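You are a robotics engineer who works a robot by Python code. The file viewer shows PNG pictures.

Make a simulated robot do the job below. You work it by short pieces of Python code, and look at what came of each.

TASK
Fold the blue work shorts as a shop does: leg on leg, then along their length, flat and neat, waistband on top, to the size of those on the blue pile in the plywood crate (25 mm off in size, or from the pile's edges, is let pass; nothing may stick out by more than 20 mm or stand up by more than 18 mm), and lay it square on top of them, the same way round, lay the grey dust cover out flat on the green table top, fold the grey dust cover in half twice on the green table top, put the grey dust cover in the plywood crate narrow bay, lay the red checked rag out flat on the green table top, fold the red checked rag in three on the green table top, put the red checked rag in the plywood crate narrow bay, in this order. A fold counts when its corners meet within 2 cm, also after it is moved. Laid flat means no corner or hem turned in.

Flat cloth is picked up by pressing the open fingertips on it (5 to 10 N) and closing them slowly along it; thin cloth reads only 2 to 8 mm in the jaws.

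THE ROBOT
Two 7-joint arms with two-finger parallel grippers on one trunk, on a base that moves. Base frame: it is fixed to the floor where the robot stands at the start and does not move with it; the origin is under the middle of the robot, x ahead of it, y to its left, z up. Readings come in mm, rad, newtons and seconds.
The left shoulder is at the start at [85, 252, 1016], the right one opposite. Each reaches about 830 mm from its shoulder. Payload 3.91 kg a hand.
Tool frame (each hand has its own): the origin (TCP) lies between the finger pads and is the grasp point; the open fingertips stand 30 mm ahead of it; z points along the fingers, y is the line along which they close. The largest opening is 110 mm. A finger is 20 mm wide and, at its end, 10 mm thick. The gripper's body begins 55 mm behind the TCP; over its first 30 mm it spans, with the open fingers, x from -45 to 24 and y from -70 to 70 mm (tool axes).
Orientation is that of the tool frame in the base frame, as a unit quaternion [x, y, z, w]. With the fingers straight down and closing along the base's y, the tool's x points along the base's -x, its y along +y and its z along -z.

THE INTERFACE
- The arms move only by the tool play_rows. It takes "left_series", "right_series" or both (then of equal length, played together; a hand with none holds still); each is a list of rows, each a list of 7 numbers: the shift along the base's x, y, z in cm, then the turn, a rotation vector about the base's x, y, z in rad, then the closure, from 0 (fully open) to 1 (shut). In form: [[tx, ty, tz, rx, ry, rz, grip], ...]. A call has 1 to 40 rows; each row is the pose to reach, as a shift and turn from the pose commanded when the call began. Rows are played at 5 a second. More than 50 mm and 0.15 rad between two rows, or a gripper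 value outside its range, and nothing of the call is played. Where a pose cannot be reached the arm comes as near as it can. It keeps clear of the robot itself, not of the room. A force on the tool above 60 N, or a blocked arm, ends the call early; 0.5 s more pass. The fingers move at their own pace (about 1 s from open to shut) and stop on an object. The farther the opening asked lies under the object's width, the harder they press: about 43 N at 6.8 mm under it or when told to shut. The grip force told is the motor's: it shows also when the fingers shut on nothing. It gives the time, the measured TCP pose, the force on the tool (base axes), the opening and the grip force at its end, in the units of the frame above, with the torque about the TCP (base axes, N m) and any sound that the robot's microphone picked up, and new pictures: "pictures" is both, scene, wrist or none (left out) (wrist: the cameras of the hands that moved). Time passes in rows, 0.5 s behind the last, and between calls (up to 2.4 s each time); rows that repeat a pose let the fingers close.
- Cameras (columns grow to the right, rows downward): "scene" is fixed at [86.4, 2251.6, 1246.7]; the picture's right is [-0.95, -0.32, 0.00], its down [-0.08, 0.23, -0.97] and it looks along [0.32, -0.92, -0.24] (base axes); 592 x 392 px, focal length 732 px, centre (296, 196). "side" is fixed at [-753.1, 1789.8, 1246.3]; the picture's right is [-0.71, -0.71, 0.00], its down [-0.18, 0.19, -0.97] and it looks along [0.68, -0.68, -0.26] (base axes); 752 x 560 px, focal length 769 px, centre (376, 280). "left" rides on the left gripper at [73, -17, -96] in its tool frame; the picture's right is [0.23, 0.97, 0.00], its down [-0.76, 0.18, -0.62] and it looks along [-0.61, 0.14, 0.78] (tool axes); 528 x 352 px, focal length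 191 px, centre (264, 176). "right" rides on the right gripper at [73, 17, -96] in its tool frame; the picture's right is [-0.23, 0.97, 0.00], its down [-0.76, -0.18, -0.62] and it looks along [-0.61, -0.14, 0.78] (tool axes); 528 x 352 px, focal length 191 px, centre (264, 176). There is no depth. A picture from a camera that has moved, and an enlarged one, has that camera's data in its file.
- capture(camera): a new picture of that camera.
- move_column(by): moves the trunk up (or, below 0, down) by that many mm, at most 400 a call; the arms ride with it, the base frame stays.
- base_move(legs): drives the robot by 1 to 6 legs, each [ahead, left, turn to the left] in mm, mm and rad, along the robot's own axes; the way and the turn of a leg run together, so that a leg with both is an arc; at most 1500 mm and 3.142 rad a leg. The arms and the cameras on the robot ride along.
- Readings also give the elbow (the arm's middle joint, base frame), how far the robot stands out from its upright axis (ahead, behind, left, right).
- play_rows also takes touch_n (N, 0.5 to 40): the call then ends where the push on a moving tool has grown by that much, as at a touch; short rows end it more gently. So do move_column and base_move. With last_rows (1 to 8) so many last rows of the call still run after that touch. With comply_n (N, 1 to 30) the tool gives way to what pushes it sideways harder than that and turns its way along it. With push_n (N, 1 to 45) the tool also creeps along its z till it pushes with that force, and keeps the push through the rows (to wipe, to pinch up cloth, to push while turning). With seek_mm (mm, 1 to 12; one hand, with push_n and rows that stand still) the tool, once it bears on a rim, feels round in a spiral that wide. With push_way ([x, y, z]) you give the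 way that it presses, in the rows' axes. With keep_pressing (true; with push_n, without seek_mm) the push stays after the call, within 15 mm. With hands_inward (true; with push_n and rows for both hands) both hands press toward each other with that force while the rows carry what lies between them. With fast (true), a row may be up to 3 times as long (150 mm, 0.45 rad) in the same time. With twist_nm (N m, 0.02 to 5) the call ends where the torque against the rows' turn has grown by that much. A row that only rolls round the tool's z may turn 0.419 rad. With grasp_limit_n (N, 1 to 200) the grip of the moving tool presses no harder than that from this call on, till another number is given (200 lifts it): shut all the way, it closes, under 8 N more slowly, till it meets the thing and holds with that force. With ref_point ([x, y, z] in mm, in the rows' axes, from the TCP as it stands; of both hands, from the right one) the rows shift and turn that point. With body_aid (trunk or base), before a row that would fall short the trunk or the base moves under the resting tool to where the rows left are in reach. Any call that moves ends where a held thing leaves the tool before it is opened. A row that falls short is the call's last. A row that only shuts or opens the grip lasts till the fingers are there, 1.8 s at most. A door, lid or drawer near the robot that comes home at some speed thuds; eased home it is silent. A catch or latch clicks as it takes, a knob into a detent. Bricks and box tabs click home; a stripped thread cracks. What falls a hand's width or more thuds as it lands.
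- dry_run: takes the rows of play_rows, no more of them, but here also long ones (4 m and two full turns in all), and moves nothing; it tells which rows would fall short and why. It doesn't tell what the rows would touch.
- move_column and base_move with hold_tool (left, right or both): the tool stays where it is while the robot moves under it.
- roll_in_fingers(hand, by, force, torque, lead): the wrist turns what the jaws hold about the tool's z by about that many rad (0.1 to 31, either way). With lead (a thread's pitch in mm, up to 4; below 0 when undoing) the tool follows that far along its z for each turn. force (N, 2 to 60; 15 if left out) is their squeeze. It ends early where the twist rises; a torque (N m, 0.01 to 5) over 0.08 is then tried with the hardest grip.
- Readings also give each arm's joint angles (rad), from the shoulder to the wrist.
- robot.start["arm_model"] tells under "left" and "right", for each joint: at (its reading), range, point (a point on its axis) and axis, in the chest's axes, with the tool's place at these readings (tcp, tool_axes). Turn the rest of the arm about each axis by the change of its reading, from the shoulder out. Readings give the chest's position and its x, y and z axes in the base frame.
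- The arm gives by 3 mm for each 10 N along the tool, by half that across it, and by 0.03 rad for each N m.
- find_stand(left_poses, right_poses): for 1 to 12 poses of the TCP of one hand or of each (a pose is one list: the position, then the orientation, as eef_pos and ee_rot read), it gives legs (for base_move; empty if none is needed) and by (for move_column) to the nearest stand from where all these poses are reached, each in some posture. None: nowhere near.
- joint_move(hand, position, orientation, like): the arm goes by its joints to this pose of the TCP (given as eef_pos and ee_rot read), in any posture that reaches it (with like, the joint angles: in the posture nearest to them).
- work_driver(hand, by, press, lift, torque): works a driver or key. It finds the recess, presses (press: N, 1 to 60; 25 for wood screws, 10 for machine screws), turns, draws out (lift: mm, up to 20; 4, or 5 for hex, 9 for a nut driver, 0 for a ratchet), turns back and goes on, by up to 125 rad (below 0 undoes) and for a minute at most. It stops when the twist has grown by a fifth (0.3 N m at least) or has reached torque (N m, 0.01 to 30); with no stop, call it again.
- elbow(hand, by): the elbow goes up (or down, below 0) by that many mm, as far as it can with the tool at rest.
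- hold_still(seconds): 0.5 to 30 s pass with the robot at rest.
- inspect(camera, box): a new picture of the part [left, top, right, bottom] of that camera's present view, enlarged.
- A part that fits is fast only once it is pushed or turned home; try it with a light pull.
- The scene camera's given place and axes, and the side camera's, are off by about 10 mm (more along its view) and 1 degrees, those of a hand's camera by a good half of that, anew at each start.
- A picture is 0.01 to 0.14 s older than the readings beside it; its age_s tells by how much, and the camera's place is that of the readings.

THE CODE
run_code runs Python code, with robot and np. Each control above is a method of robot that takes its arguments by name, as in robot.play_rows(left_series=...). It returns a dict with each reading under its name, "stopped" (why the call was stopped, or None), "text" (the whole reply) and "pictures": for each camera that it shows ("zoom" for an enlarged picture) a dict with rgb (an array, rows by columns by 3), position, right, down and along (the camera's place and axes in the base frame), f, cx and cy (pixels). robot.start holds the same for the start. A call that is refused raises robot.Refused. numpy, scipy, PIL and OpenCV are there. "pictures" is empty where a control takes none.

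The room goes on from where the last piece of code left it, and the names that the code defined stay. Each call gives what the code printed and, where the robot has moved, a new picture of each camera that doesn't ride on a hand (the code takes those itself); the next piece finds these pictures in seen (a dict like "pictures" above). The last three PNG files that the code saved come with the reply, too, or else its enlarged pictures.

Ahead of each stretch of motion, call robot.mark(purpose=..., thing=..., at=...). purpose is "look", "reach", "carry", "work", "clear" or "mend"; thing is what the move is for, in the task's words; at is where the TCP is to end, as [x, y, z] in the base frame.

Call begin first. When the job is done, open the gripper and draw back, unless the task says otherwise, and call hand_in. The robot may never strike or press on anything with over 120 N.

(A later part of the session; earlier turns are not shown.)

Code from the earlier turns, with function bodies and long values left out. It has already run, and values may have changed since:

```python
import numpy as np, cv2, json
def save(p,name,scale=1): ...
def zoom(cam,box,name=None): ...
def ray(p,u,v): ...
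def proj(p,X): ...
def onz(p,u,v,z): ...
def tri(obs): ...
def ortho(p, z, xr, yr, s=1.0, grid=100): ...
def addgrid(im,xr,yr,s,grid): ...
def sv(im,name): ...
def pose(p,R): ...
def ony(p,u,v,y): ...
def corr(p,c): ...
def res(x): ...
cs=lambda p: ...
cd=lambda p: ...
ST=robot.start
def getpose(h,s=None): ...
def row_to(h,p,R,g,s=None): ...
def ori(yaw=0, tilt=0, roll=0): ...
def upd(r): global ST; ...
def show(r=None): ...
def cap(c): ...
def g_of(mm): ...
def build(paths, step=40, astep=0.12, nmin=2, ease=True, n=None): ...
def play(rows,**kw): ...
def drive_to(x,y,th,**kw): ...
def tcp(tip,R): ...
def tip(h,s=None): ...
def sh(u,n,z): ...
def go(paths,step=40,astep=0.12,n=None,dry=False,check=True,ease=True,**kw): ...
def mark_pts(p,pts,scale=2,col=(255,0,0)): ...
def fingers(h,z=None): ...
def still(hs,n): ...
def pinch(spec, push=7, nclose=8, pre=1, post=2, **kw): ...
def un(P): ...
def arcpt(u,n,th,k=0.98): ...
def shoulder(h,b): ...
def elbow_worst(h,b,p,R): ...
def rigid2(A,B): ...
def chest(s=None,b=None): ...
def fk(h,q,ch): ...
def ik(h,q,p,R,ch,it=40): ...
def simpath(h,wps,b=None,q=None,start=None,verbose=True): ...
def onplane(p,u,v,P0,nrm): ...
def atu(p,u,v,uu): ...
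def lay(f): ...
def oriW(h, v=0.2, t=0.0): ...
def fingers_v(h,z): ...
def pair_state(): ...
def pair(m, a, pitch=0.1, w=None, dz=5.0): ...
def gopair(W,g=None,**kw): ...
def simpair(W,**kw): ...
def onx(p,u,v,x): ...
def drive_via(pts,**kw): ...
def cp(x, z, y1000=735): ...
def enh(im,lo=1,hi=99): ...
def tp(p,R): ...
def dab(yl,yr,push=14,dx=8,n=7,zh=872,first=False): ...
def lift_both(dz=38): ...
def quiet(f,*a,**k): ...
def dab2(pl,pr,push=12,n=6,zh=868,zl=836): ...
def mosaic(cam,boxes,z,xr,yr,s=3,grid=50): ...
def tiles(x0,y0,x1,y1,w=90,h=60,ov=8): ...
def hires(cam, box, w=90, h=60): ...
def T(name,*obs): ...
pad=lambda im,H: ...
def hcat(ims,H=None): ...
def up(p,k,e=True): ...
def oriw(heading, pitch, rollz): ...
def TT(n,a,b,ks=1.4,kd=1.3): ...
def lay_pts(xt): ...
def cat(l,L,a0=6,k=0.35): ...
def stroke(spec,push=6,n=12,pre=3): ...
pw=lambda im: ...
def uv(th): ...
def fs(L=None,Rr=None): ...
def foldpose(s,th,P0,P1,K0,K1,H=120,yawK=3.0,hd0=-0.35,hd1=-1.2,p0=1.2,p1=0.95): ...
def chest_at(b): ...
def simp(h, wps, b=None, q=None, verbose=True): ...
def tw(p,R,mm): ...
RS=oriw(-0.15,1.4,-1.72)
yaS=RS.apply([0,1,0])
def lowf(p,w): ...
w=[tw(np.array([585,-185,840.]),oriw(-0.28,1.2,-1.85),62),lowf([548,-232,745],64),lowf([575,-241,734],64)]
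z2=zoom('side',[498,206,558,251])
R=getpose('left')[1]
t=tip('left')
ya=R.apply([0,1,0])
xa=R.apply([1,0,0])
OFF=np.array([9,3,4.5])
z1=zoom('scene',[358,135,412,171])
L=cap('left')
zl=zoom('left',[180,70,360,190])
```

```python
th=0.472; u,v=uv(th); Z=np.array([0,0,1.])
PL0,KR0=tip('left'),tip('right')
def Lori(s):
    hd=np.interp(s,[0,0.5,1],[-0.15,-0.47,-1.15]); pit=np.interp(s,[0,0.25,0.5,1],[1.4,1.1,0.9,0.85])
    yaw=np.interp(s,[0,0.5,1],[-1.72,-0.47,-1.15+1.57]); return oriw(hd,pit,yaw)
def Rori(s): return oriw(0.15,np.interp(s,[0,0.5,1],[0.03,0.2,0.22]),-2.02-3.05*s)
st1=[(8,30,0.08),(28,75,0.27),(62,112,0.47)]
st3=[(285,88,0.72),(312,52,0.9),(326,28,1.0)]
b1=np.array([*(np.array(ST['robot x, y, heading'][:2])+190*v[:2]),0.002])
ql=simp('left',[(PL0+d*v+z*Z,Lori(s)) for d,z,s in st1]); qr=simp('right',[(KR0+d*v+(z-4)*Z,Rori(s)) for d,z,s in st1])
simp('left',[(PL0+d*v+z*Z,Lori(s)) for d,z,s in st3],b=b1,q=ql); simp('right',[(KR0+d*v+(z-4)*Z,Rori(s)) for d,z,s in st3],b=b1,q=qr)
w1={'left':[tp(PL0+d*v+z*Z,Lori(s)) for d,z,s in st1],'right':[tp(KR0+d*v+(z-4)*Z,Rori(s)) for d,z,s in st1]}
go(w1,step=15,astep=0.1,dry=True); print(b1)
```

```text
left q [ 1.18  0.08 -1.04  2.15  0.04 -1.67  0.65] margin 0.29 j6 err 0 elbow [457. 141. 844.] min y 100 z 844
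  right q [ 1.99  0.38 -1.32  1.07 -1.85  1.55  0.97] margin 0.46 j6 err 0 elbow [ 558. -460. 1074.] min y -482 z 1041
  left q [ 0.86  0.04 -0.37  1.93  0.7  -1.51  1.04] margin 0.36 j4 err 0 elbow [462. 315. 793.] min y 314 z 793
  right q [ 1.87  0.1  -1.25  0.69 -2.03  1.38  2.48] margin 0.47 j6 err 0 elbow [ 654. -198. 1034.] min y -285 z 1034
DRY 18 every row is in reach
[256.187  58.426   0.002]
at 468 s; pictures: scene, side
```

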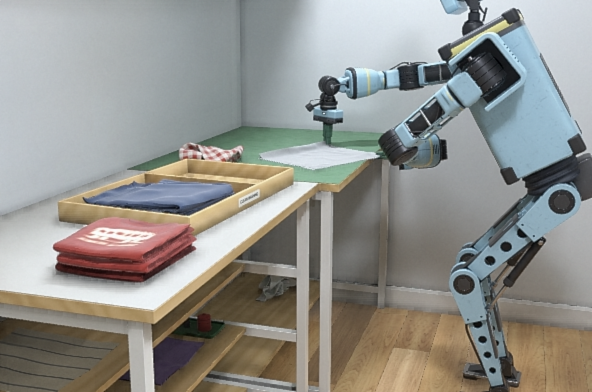

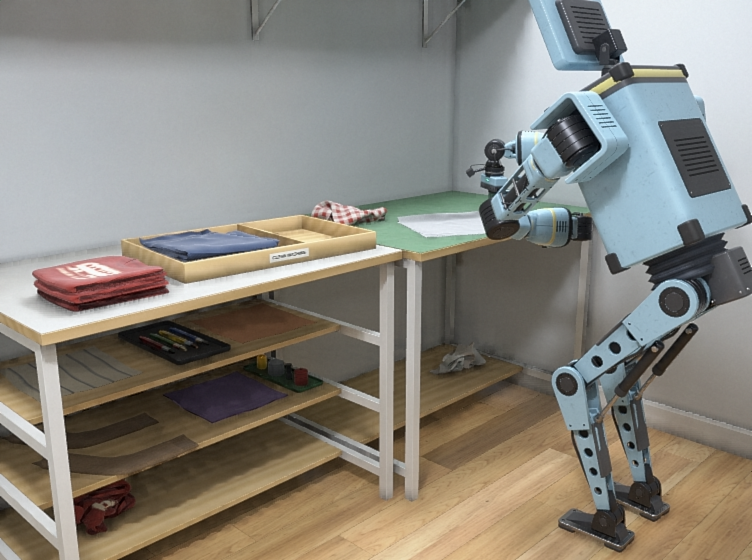

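```python
robot.mark(purpose='work',thing='grey dust cover',at=[float(x) for x in PL0+330*v+35*Z])
w1={'left':[tp(PL0+d*v+z*Z,Lori(s)) for d,z,s in st1],'right':[tp(KR0+d*v+(z-4)*Z-12*s*u,Rori(s)) for d,z,s in st1]}
go(w1,step=15,astep=0.1)
hA=hires('scene',[250,90,400,200],w=150,h=100); sv(hA['rgb'],'a.png')
hB=hires('side',[390,160,560,260],w=170,h=127); sv(hB['rgb'],'b.png')
L=cap('left'); Rr_=cap('right'); sv(hcat([up(L,1.5),up(Rr_,1.5)]),'c.png')
```

```text
stopped: None | base [169.8, -110.8, 0.002] chest [222.8, -110.3, 1106.8] out [750.0, 300.0, 330.0, 430.0]
left [626.4, -171.8, 912.8] z [ 0.72 -0.35 -0.6 ] y [0.49 0.87 0.08] F [2.6, -1.0, -0.4] open 2.2 gf 40.0 elb [459.0, 142.2, 844.9] q [ 1.19  0.08 -1.04  2.15  0.05 -1.67  0.65]
right [846.7, -287.5, 925.8] z [ 0.18  0.03 -0.98] y [-0.3  -0.95 -0.08] F [-2.8, 1.4, -0.3] open 1.8 gf 42.7 elb [558.1, -463.0, 1072.1] q [ 1.99  0.39 -1.31  1.1  -1.85  1.56  0.99]
at 473 s; pictures: scene, side, a.png, b.png, c.png
```

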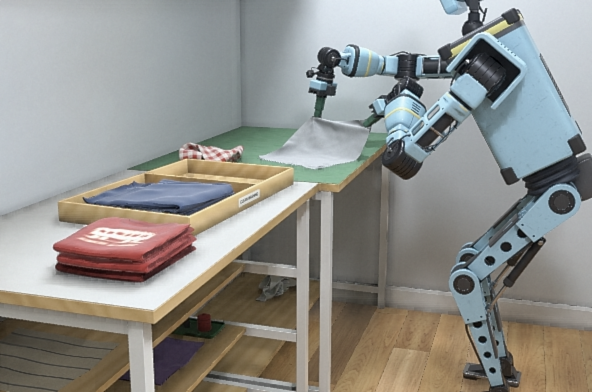

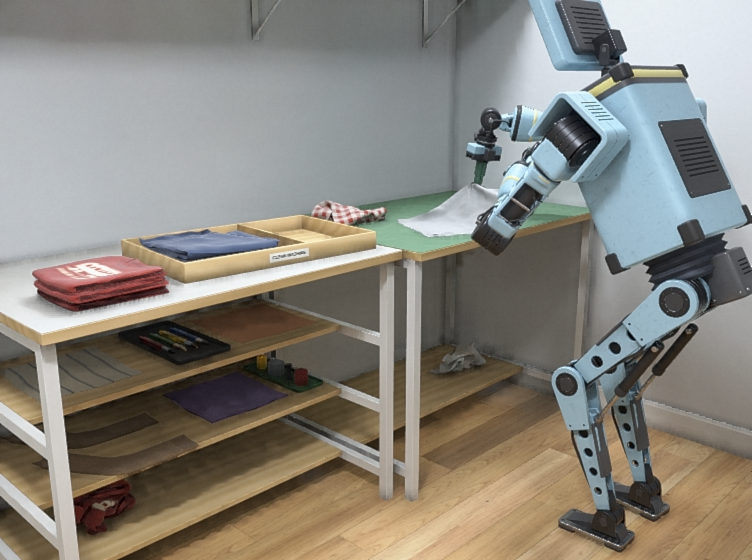

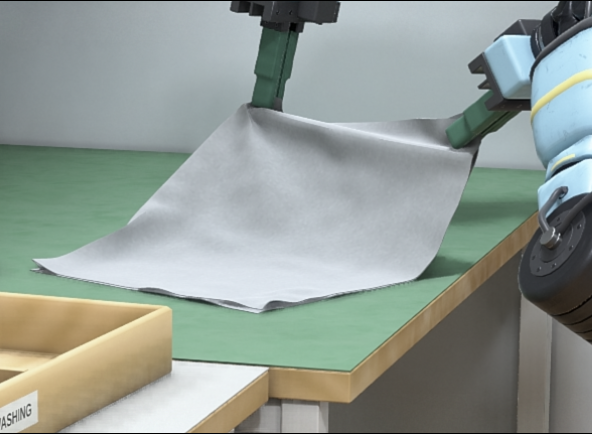

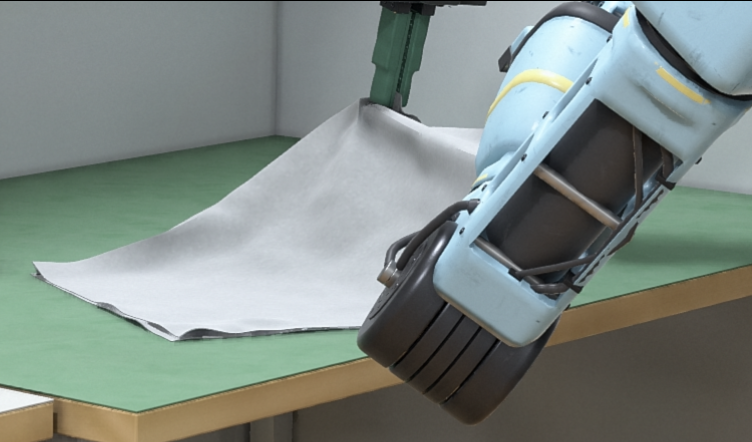

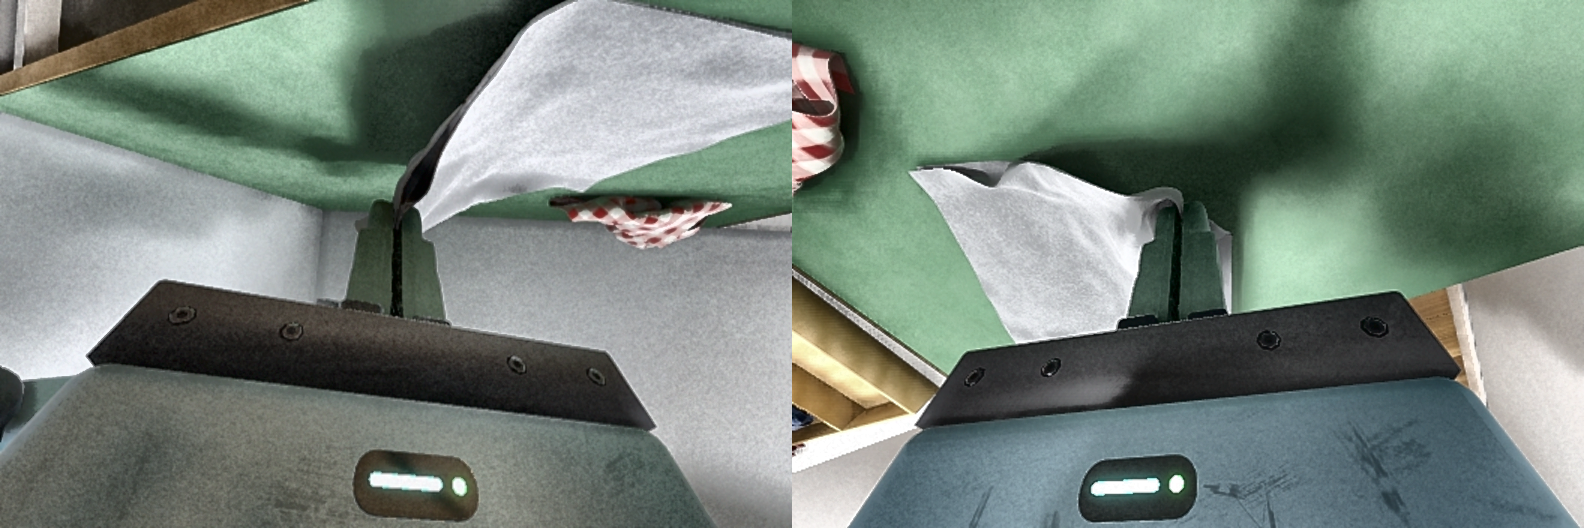

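```python
go({'left':[tp(PL0+80*v+115*Z+2*u,Lori(0.55))],'right':[tp(KR0+80*v+111*Z-12*u,Rori(0.55))]},step=12,astep=0.1)
b=np.array(ST['robot x, y, heading']); t=b[:2]+180*v[:2]
drive_to(t[0],t[1],b[2])
print((tip('left')-PL0)@np.array([u,v,Z]).T,(tip('right')-KR0)@np.array([u,v,Z]).T)
hA=hires('scene',[230,90,380,200],w=150,h=100); sv(hA['rgb'],'a.png')
hB=hires('side',[370,160,540,260],w=170,h=127); sv(hB['rgb'],'b.png')
L=cap('left'); Rr_=cap('right'); sv(hcat([up(L,1.5),up(Rr_,1.5)]),'c.png')
```

```text
stopped: None | base [169.8, -110.8, 0.002] chest [222.7, -110.2, 1106.8] out [740.0, 300.0, 340.0, 420.0]
left [635.5, -154.7, 915.2] z [ 0.67 -0.4  -0.62] y [ 0.42  0.9  -0.12] F [1.9, -0.6, -0.7] open 2.2 gf 40.4 elb [445.0, 147.0, 833.1] q [ 1.13  0.09 -0.91  2.17  0.14 -1.65  0.72]
right [850.5, -269.4, 928.2] z [ 0.2   0.02 -0.98] y [-0.52 -0.85 -0.12] F [-1.5, 0.7, -0.1] open 1.8 gf 43.1 elb [561.9, -448.2, 1071.1] q [ 1.99  0.35 -1.3   1.08 -1.88  1.56  1.25]
stopped: None | base [251.5, 52.1, -0.0] chest [305.0, 50.8, 1107.0] out [740.0, 300.0, 340.0, 420.0]
left [718.0, 4.9, 915.6] z [ 0.67 -0.4  -0.62] y [ 0.42  0.9  -0.12] F [1.4, -0.4, -0.6] open 2.2 gf 39.7 elb [528.1, 306.9, 833.8] q [ 1.13  0.09 -0.91  2.17  0.14 -1.65  0.72]
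right [932.6, -109.6, 928.3] z [ 0.2   0.02 -0.98] y [-0.52 -0.85 -0.12] F [-1.4, 0.7, -0.1] open 1.8 gf 42.7 elb [643.0, -288.0, 1071.9] q [ 1.99  0.35 -1.3   1.08 -1.88  1.56  1.25]
[  1.599 259.396 114.658] [-10.622 259.665 110.587]
at 476 s; pictures: scene, side, a.png, b.png, c.png
```

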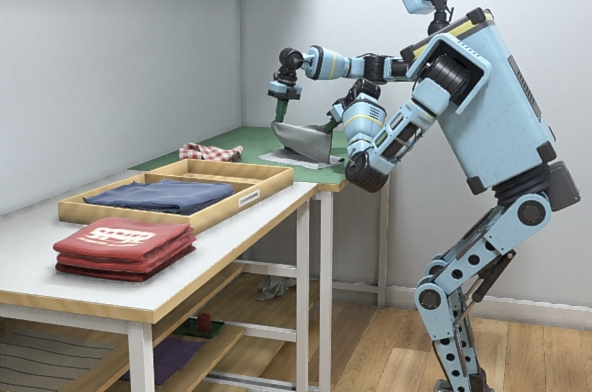

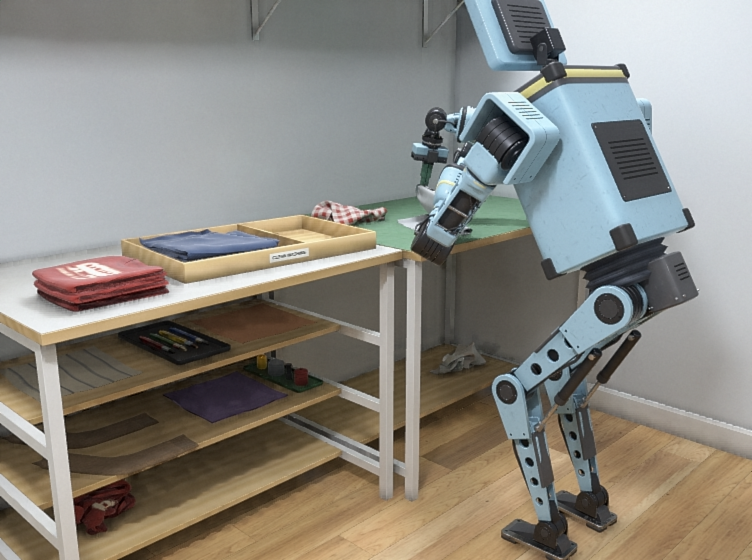

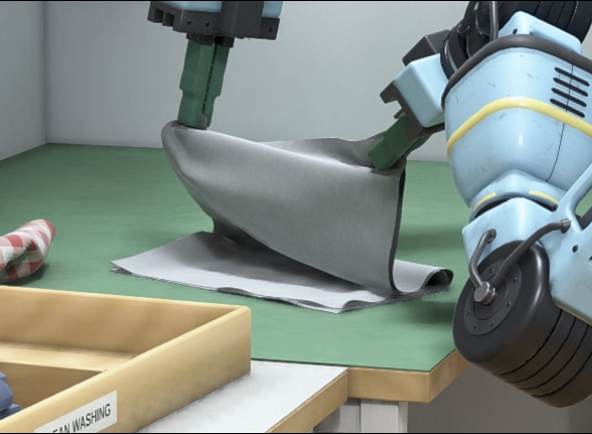

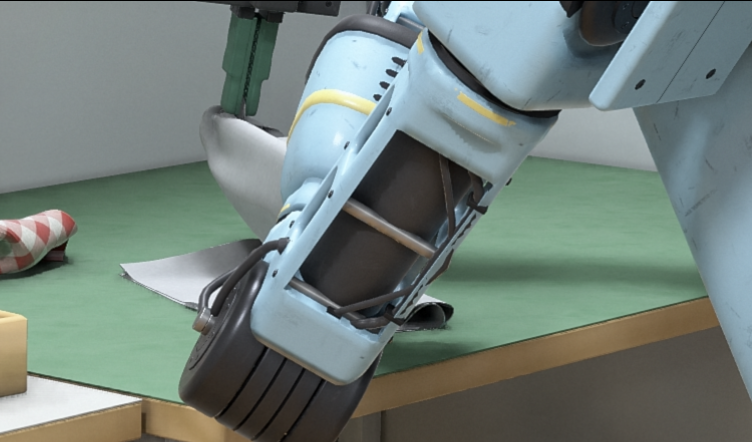

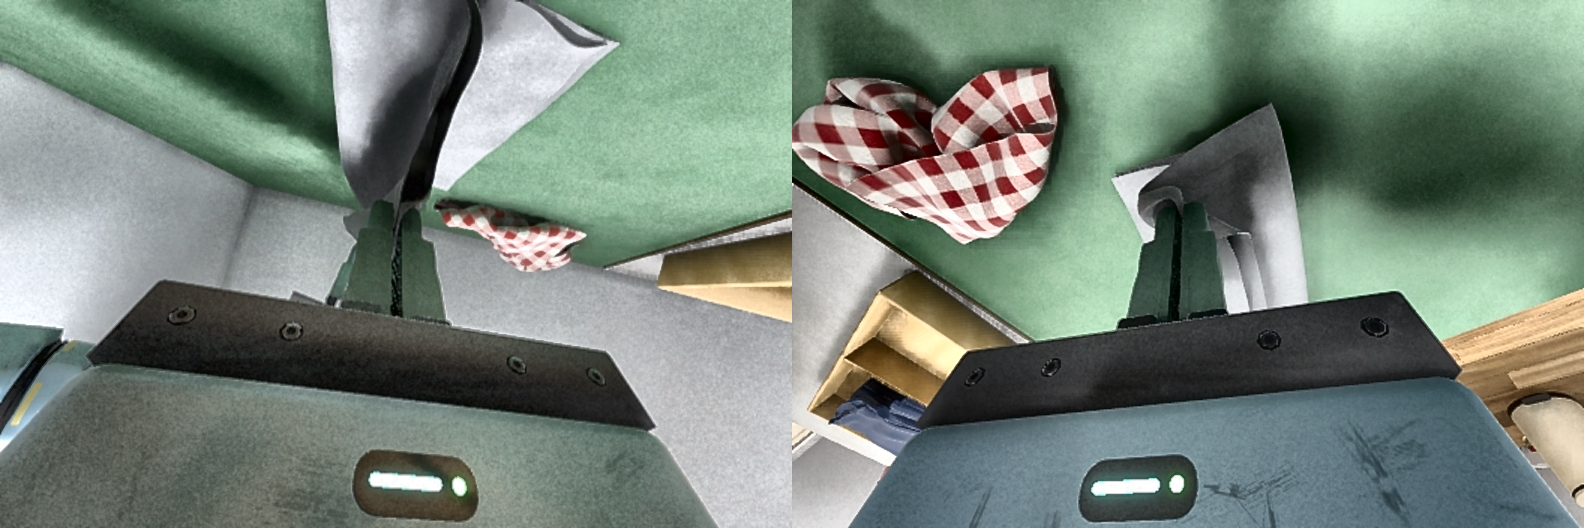

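```python
st3=[(288,90,0.72,-9),(310,58,0.9,-5),(323,32,1.0,-2)]
w3={'left':[tp(PL0+d*v+z*Z+1*u,Lori(s)) for d,z,s,e in st3],'right':[tp(KR0+d*v+(z-4)*Z+e*u,Rori(s)) for d,z,s,e in st3]}
go(w3,step=12,astep=0.09)
print((tip('left')-PL0)@np.array([u,v,Z]).T,(tip('right')-KR0)@np.array([u,v,Z]).T)
hA=hires('scene',[245,115,365,185],w=70,h=47); sv(hA['rgb'],'a.png')
hB=hires('side',[380,180,490,255],w=110,h=82); sv(hB['rgb'],'b.png')
L=cap('left'); Rr_=cap('right'); sv(hcat([up(L,1.5),up(Rr_,1.5)]),'c.png')
```

```text
stopped: None | base [251.6, 52.3, -0.002] chest [304.9, 50.4, 1107.0] out [770.0, 300.0, 320.0, 330.0]
left [757.4, 70.0, 834.0] z [ 0.31 -0.69 -0.66] y [-0.27  0.6  -0.75] F [1.1, -0.6, -0.6] open 2.2 gf 40.6 elb [460.1, 303.9, 792.1] q [ 0.86  0.04 -0.34  1.93  0.7  -1.53  1.02]
right [968.0, -57.8, 845.7] z [ 0.21  0.03 -0.98] y [-0.92  0.35 -0.19] F [-0.8, 0.6, 0.5] open 1.8 gf 43.3 elb [650.2, -199.9, 1036.0] q [ 1.88  0.08 -1.24  0.67 -2.04  1.39  2.48]
[  1.288 322.604  32.077] [ -2.295 322.348  28.102]
at 480 s; pictures: scene, side, a.png, b.png, c.png
```

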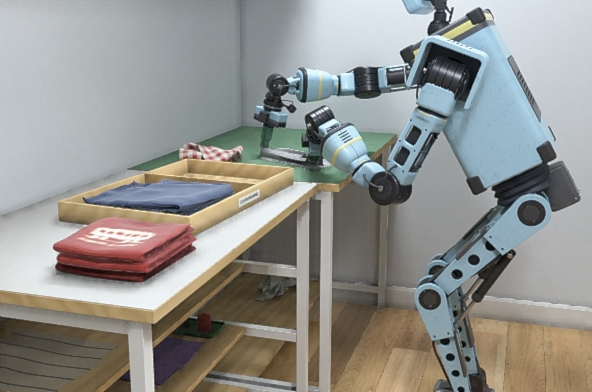

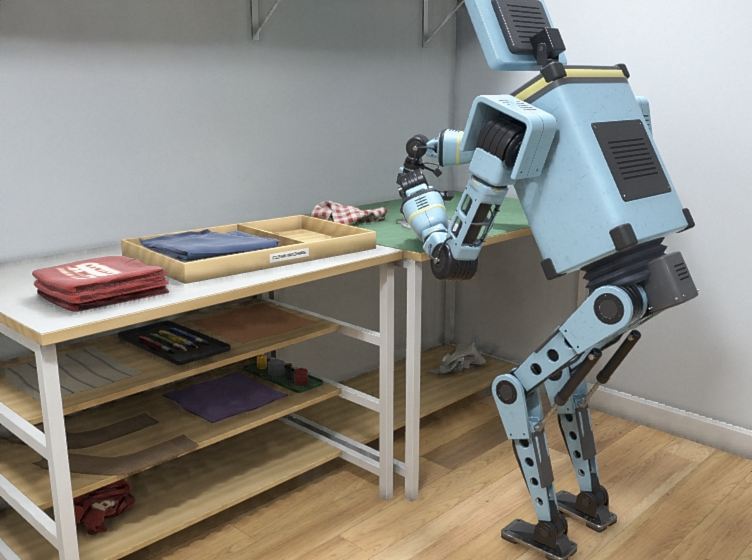

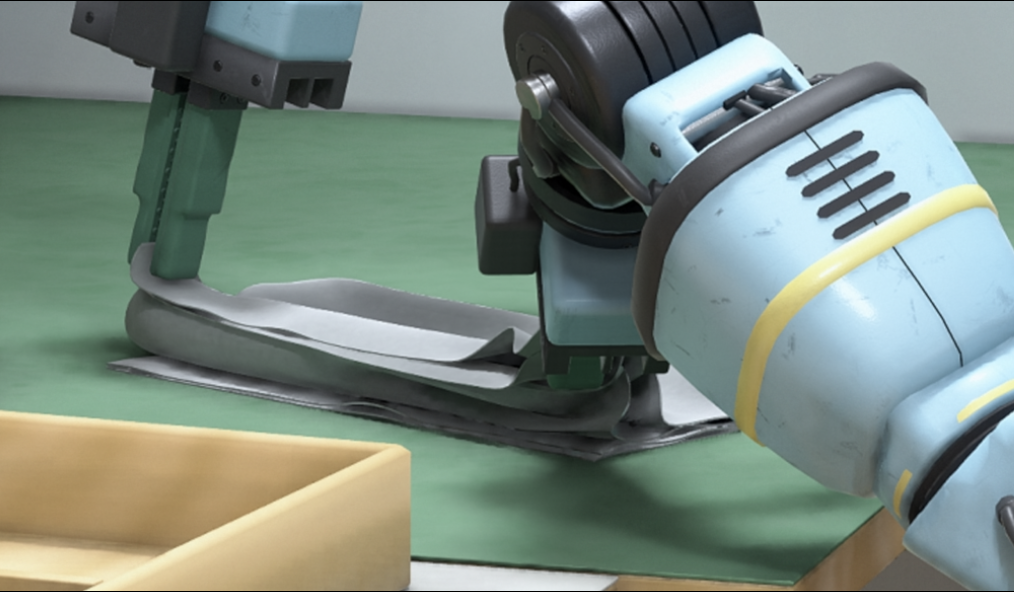

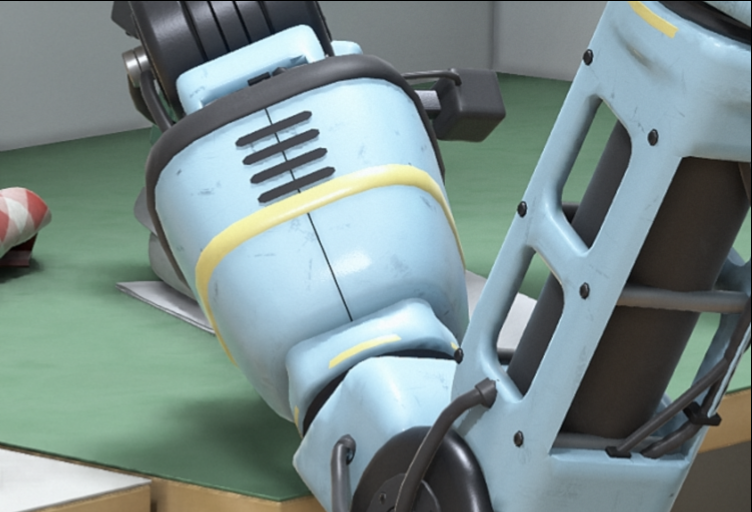

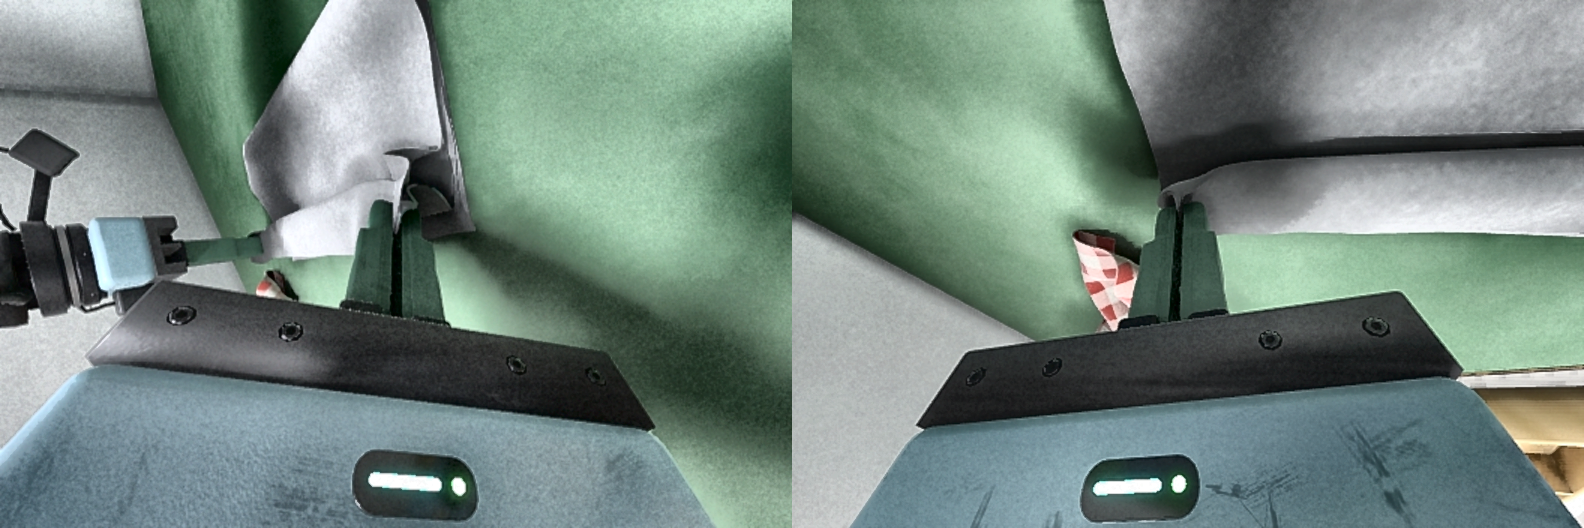

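```python
M0=np.array([745.7,77.1,778.])
def UV(p): p=np.array(p)-M0; return np.round([p@u,p@v,p[2]],1)
A=cs(hA); print('M now',UV(onz(A,600,459,779)),'Q now',UV(onz(A,108,365,781)))
s0=cs(cap('scene')); print('loop near end (earlier)',UV(onz(s0,230+452/3.947,90+279/3.947,787)))
print('left cam: fold far end',UV(onz(L,245/1.5,145/1.5,790)-[8,3,0]),'M',UV(onz(L,475/1.5,231/1.5,783)-[8,3,0]))
zl=zoom('left',[150,0,390,160]); sv(up(zl,2),'c.png')
print('left cam fold edge',UV(onz(L,328/1.5,0,790)-[8,3,0]))
```

```text
M now [  2.7 -11.7   1. ] Q now [263.3   3.7   3. ]
loop near end (earlier) [   8.9 -156.2    9. ]
left cam: fold far end [ 288.8 -147.6   12. ] M [ 1.5 -8.9  5. ]
left cam fold edge [  67.5 -157.8   12. ]
at 480 s; pictures: c.png
```

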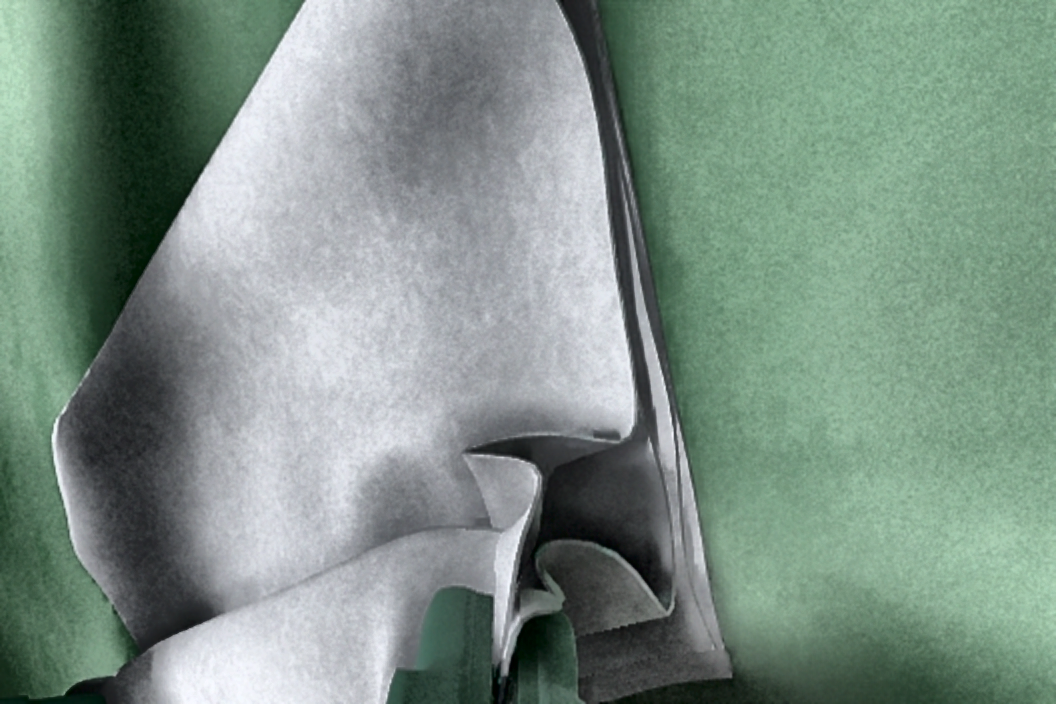

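```python
back=[(298,82,0.88,-8),(245,138,0.75,-12),(180,163,0.62,-14),(122,152,0.55,-14)]
mk=lambda S:{'left':[tp(PL0+d*v+z*Z+1*u,Lori(s)) for d,z,s,e in S],'right':[tp(KR0+d*v+(z-4)*Z+e*u,Rori(s)) for d,z,s,e in S]}
simp('left',[(PL0+d*v+z*Z,Lori(s)) for d,z,s,e in back]); simp('right',[(KR0+d*v+z*Z,Rori(s)) for d,z,s,e in back])
if go(mk(back),step=16,astep=0.1,dry=True):
    robot.mark(purpose='mend',thing='grey dust cover',at=[float(x) for x in PL0+320*v+35*Z])
    go(mk(back),step=16,astep=0.1)
    hA=hires('scene',[245,90,395,190],w=100,h=67); sv(hA['rgb'],'a.png')
    L=cap('left'); Rr_=cap('right'); sv(hcat([up(L,1.5),up(Rr_,1.5)]),'c.png')
```

```text
left q [ 1.29 -0.24 -1.16  1.99  0.02 -1.81  0.95] margin 0.17 j2 err 0 elbow [551. 197. 877.] min y 197 z 796
  right q [ 1.99  0.72 -1.22  1.42 -1.79  1.66  1.2 ] margin 0.34 j6 err 0 elbow [ 589. -402. 1079.] min y -402 z 1042
DRY 20 every row is in reach
stopped: None | base [251.6, 52.4, -0.002] chest [305.0, 50.6, 1106.7] out [670.0, 300.0, 320.0, 540.0]
left [655.2, -117.4, 953.1] z [ 0.67 -0.4  -0.62] y [ 0.42  0.9  -0.12] F [0.5, -0.1, -1.0] open 2.2 gf 40.5 elb [550.8, 196.0, 877.1] q [ 1.29 -0.24 -1.16  1.98  0.02 -1.81  0.95]
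right [867.0, -231.1, 965.3] z [ 0.2   0.03 -0.98] y [-0.52 -0.85 -0.13] F [-0.5, 0.3, -0.1] open 1.8 gf 43.2 elb [583.8, -407.0, 1075.0] q [ 1.97  0.74 -1.21  1.49 -1.8   1.66  1.25]
at 485 s; pictures: scene, side, a.png, c.png
```

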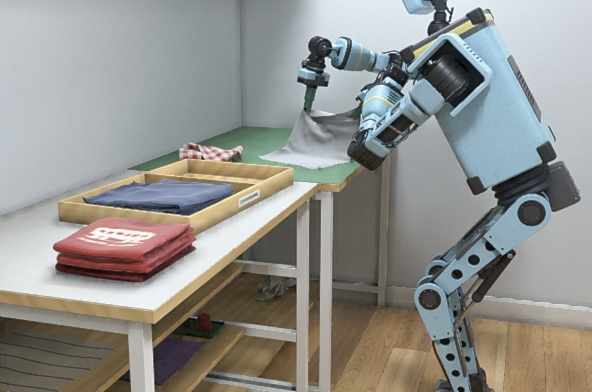

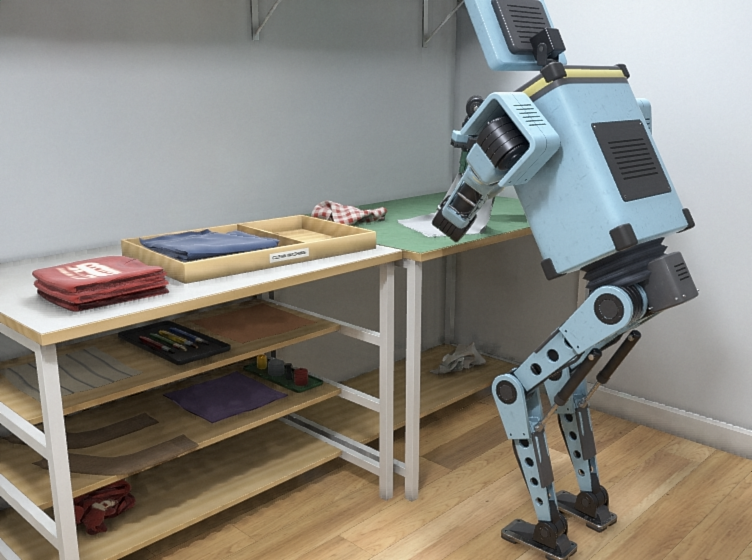

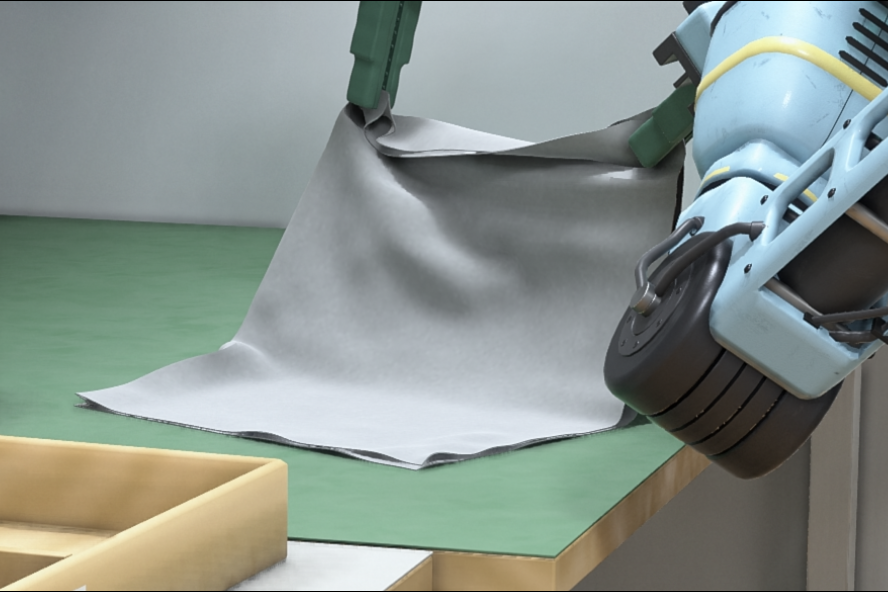

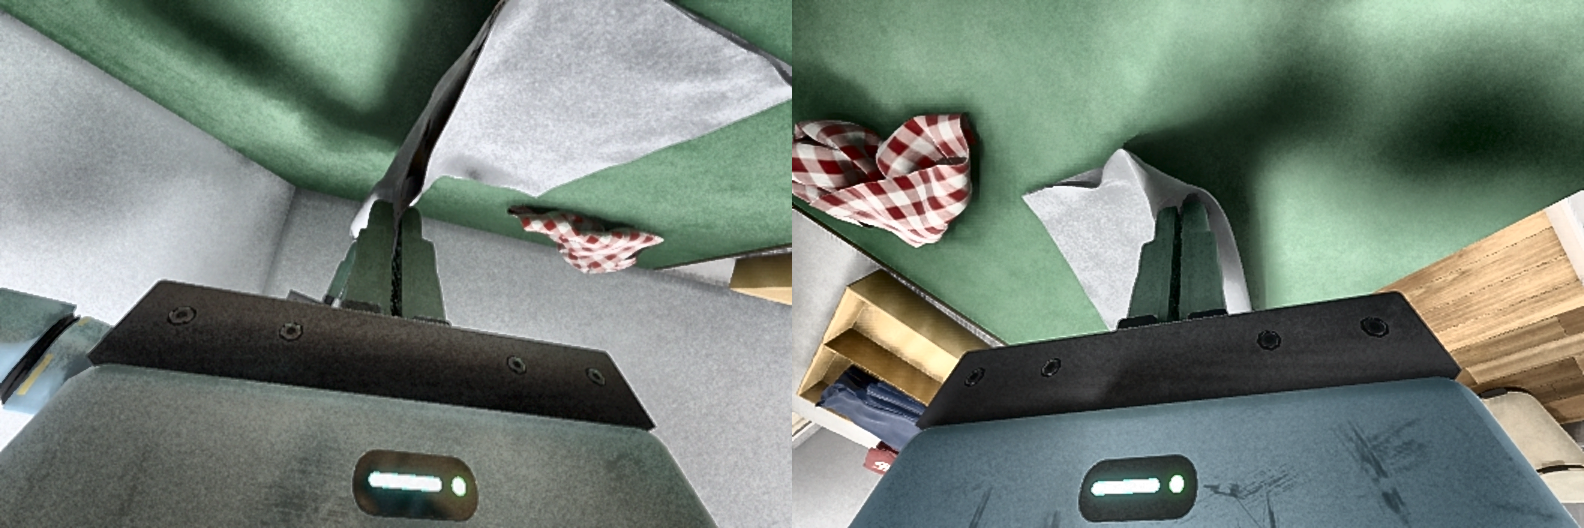

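```python
fw=[(112,118,0.55,-14),(140,92,0.58,-14),(195,72,0.68,-12),(250,50,0.82,-8),(285,34,0.93,-4),(305,26,1.0,-2)]
simp('left',[(PL0+d*v+z*Z,Lori(s)) for d,z,s,e in fw])
# clearance of the left camera and gripper body over the table
for d,z,s,e in fw:
    R=Lori(s); c=tcp(PL0+d*v+z*Z,R); pts=[c+R.apply(q) for q in ([95,-17,-96],[95,-40,-96],[95,10,-96],[24,55,-55],[24,-55,-55],[-45,55,-55])]
    k=np.argmin([p[2] for p in pts]); print(d,pts[k].round(0))
if go(mk(fw),step=14,astep=0.1,dry=True):
    go(mk(fw),step=14,astep=0.1)
    hA=hires('scene',[245,115,365,185],w=70,h=47); sv(hA['rgb'],'a.png')
    L=cap('left'); Rr_=cap('right'); sv(hcat([up(L,1.5),up(Rr_,1.5)]),'c.png')
```

```text
left q [ 0.92  0.18 -0.53  1.94  0.77 -1.38  1.19] margin 0.19 j2 err 0 elbow [475. 348. 803.] min y 204 z 802
112 [531. -61. 905.]
140 [543. -38. 880.]
195 [565.   4. 868.]
250 [676.  72. 842.]
285 [688. 100. 827.]
305 [695. 116. 823.]
DRY 23 every row is in reach
stopped: None | base [251.6, 52.4, -0.002] chest [305.0, 50.9, 1107.1] out [760.0, 300.0, 370.0, 360.0]
left [748.8, 54.6, 828.3] z [ 0.3  -0.69 -0.66] y [-0.27  0.6  -0.75] F [1.9, -0.7, -1.4] open 2.2 gf 39.9 elb [477.1, 350.0, 804.9] q [ 0.93  0.19 -0.54  1.94  0.78 -1.38  1.2 ]
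right [959.7, -72.4, 840.1] z [ 0.22  0.03 -0.97] y [-0.92  0.35 -0.2 ] F [-1.9, 0.6, -0.1] open 1.8 gf 42.4 elb [646.1, -226.1, 1021.1] q [ 1.83  0.16 -1.19  0.81 -2.08  1.42  2.52]
at 490 s; pictures: scene, side, a.png, c.png
```

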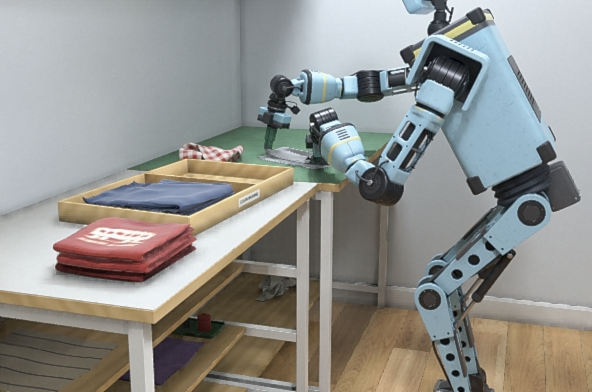

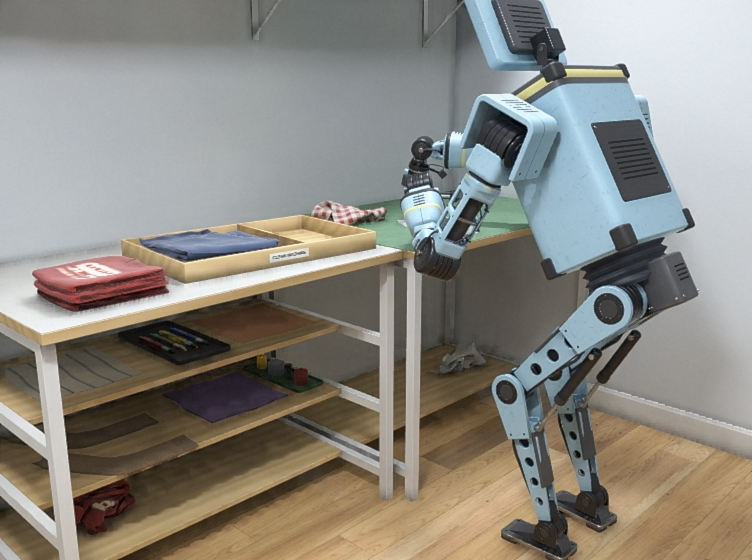

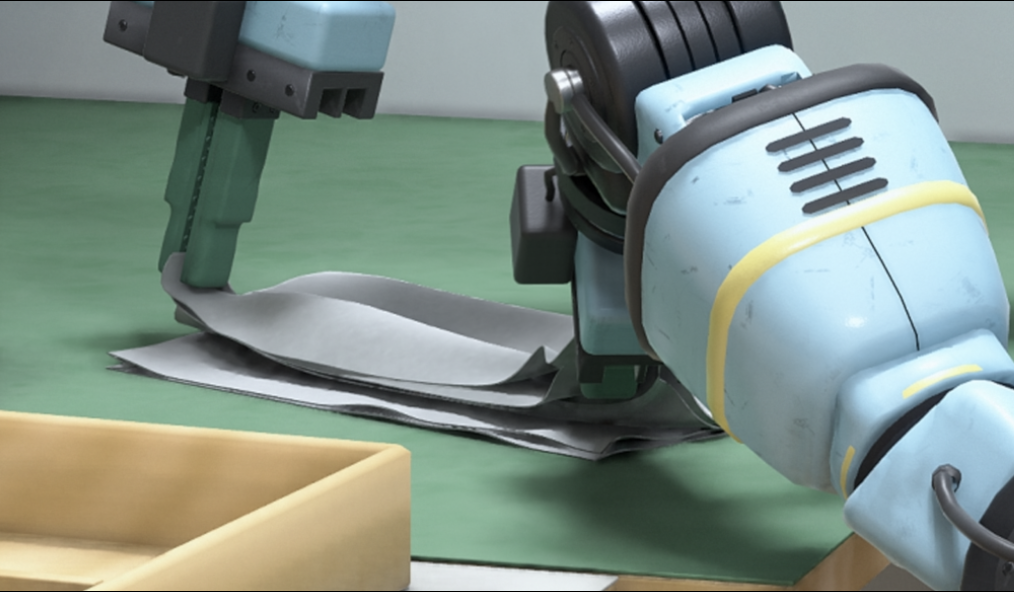

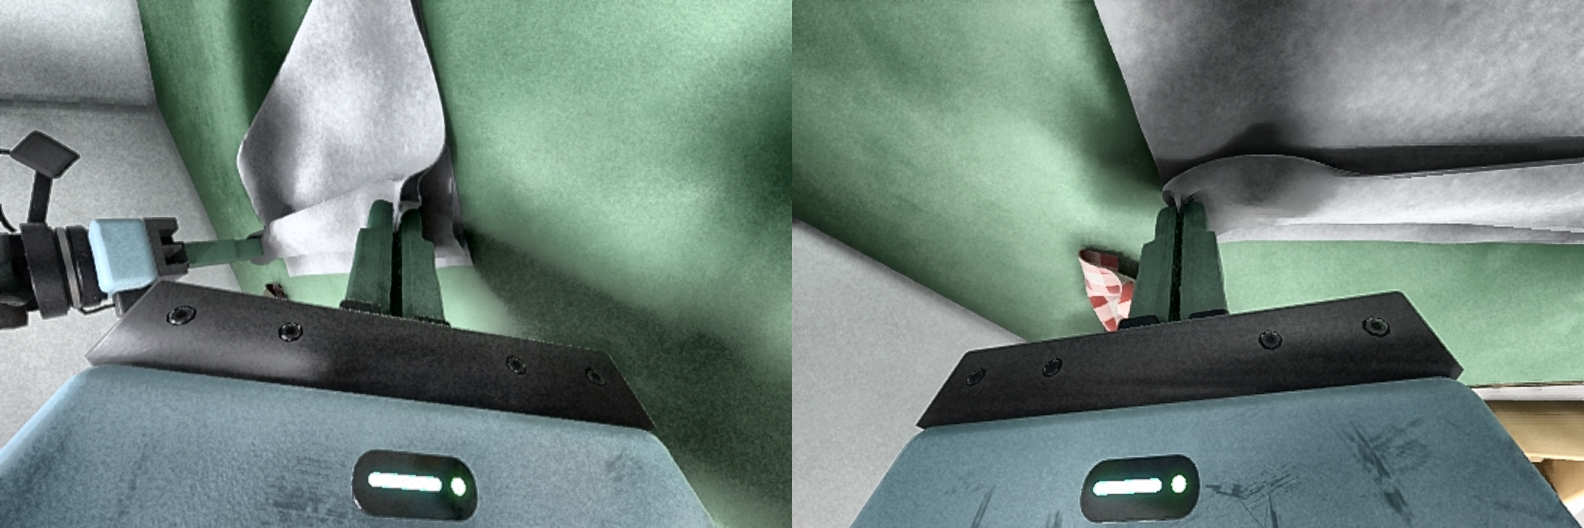

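```python
A=cs(hA); print('M now',UV(onz(A,600,459,779)),'Q now',UV(onz(A,108,365,781)))
print('left cam: fold far end',UV(onz(L,238/1.5,160/1.5,792)-[8,3,0]),'M',UV(onz(L,473/1.5,264/1.5,783)-[8,3,0]),'fold edge',UV(onz(L,312/1.5,0,792)-[8,3,0]))
print('tips',UV(tip('left')-[8,3,4]),UV(tip('right')-[2,9,0]))
zl=zoom('left',[140,40,380,200]); sv(up(zl,2),'c.png')
zr=zoom('right',[210,40,450,200]); sv(up(zr,2),'b.png')
```

```text
M now [  2.7 -11.7   1. ] Q now [263.3   3.7   3. ]
left cam: fold far end [ 305.3 -153.4   14. ] M [  2.5 -10.    5. ] fold edge [  71.7 -176.3   14. ]
tips [ 24.7 -39.1  26.5] [266.4 -40.8  32.9]
at 490 s; pictures: c.png, b.png
```

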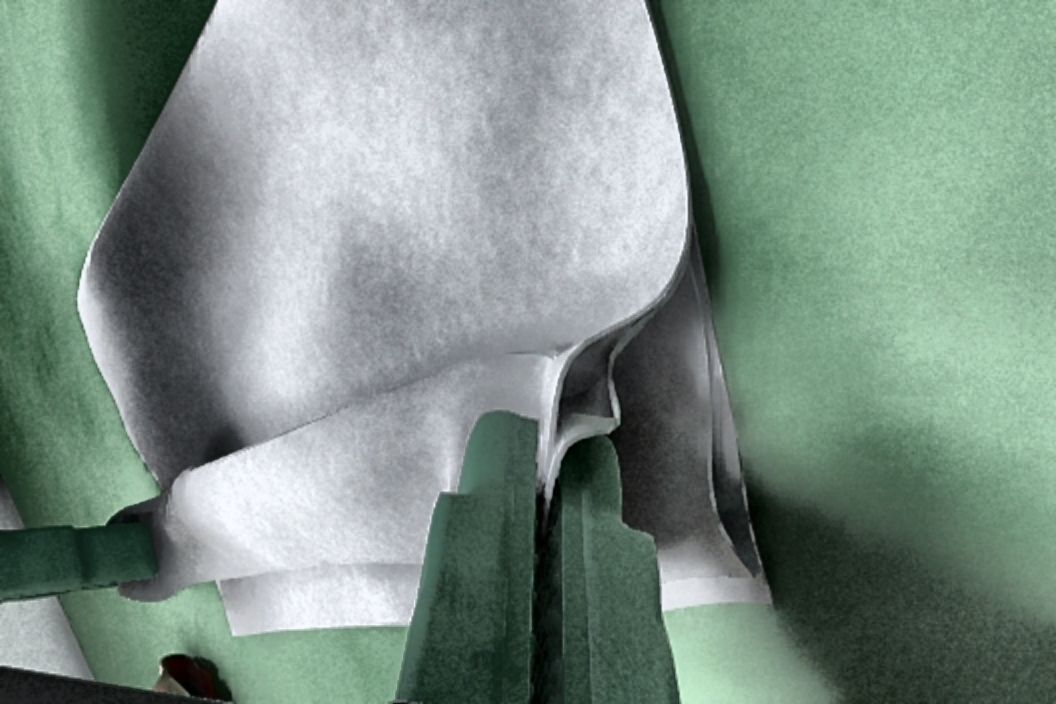

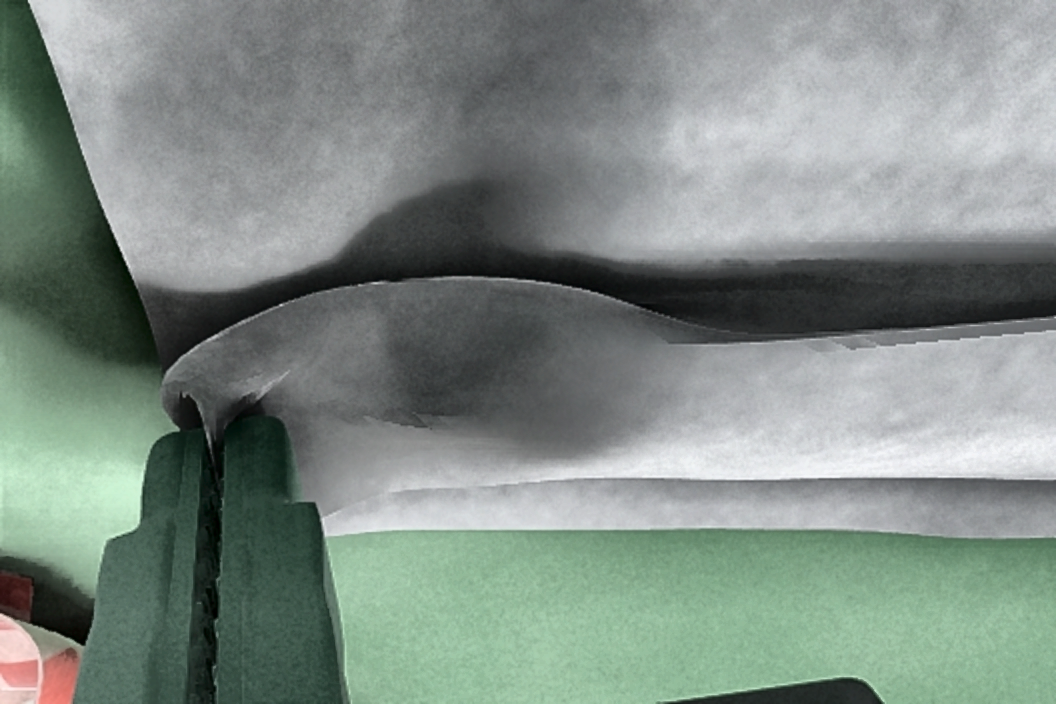

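```python
go(mk([(308,27,1.0,-12),(320,26,1.0,-13),(332,24,1.0,-13)]),step=5,astep=0.1)
hA=hires('scene',[245,115,365,185],w=70,h=47); sv(hA['rgb'],'a.png')
L=cap('left'); zl=zoom('left',[140,0,440,200]); sv(up(zl,2),'c.png')
zr=zoom('right',[210,40,450,200]); sv(up(zr,2),'b.png')
```

```text
stopped: None | base [251.6, 52.4, -0.002] chest [304.9, 50.7, 1107.1] out [760.0, 300.0, 380.0, 320.0]
left [761.6, 78.3, 825.7] z [ 0.31 -0.69 -0.66] y [-0.27  0.6  -0.75] F [-0.1, 0.3, -1.0] open 2.2 gf 40.2 elb [478.9, 365.0, 808.1] q [ 0.94  0.23 -0.49  1.92  0.84 -1.37  1.15]
right [963.2, -45.0, 837.5] z [ 0.22  0.03 -0.98] y [-0.92  0.35 -0.19] F [0.0, -0.3, 0.1] open 1.8 gf 42.9 elb [648.0, -192.9, 1027.0] q [ 1.85  0.06 -1.2   0.68 -2.09  1.4   2.51]
at 492 s; pictures: scene, side, a.png, c.png, b.png
```

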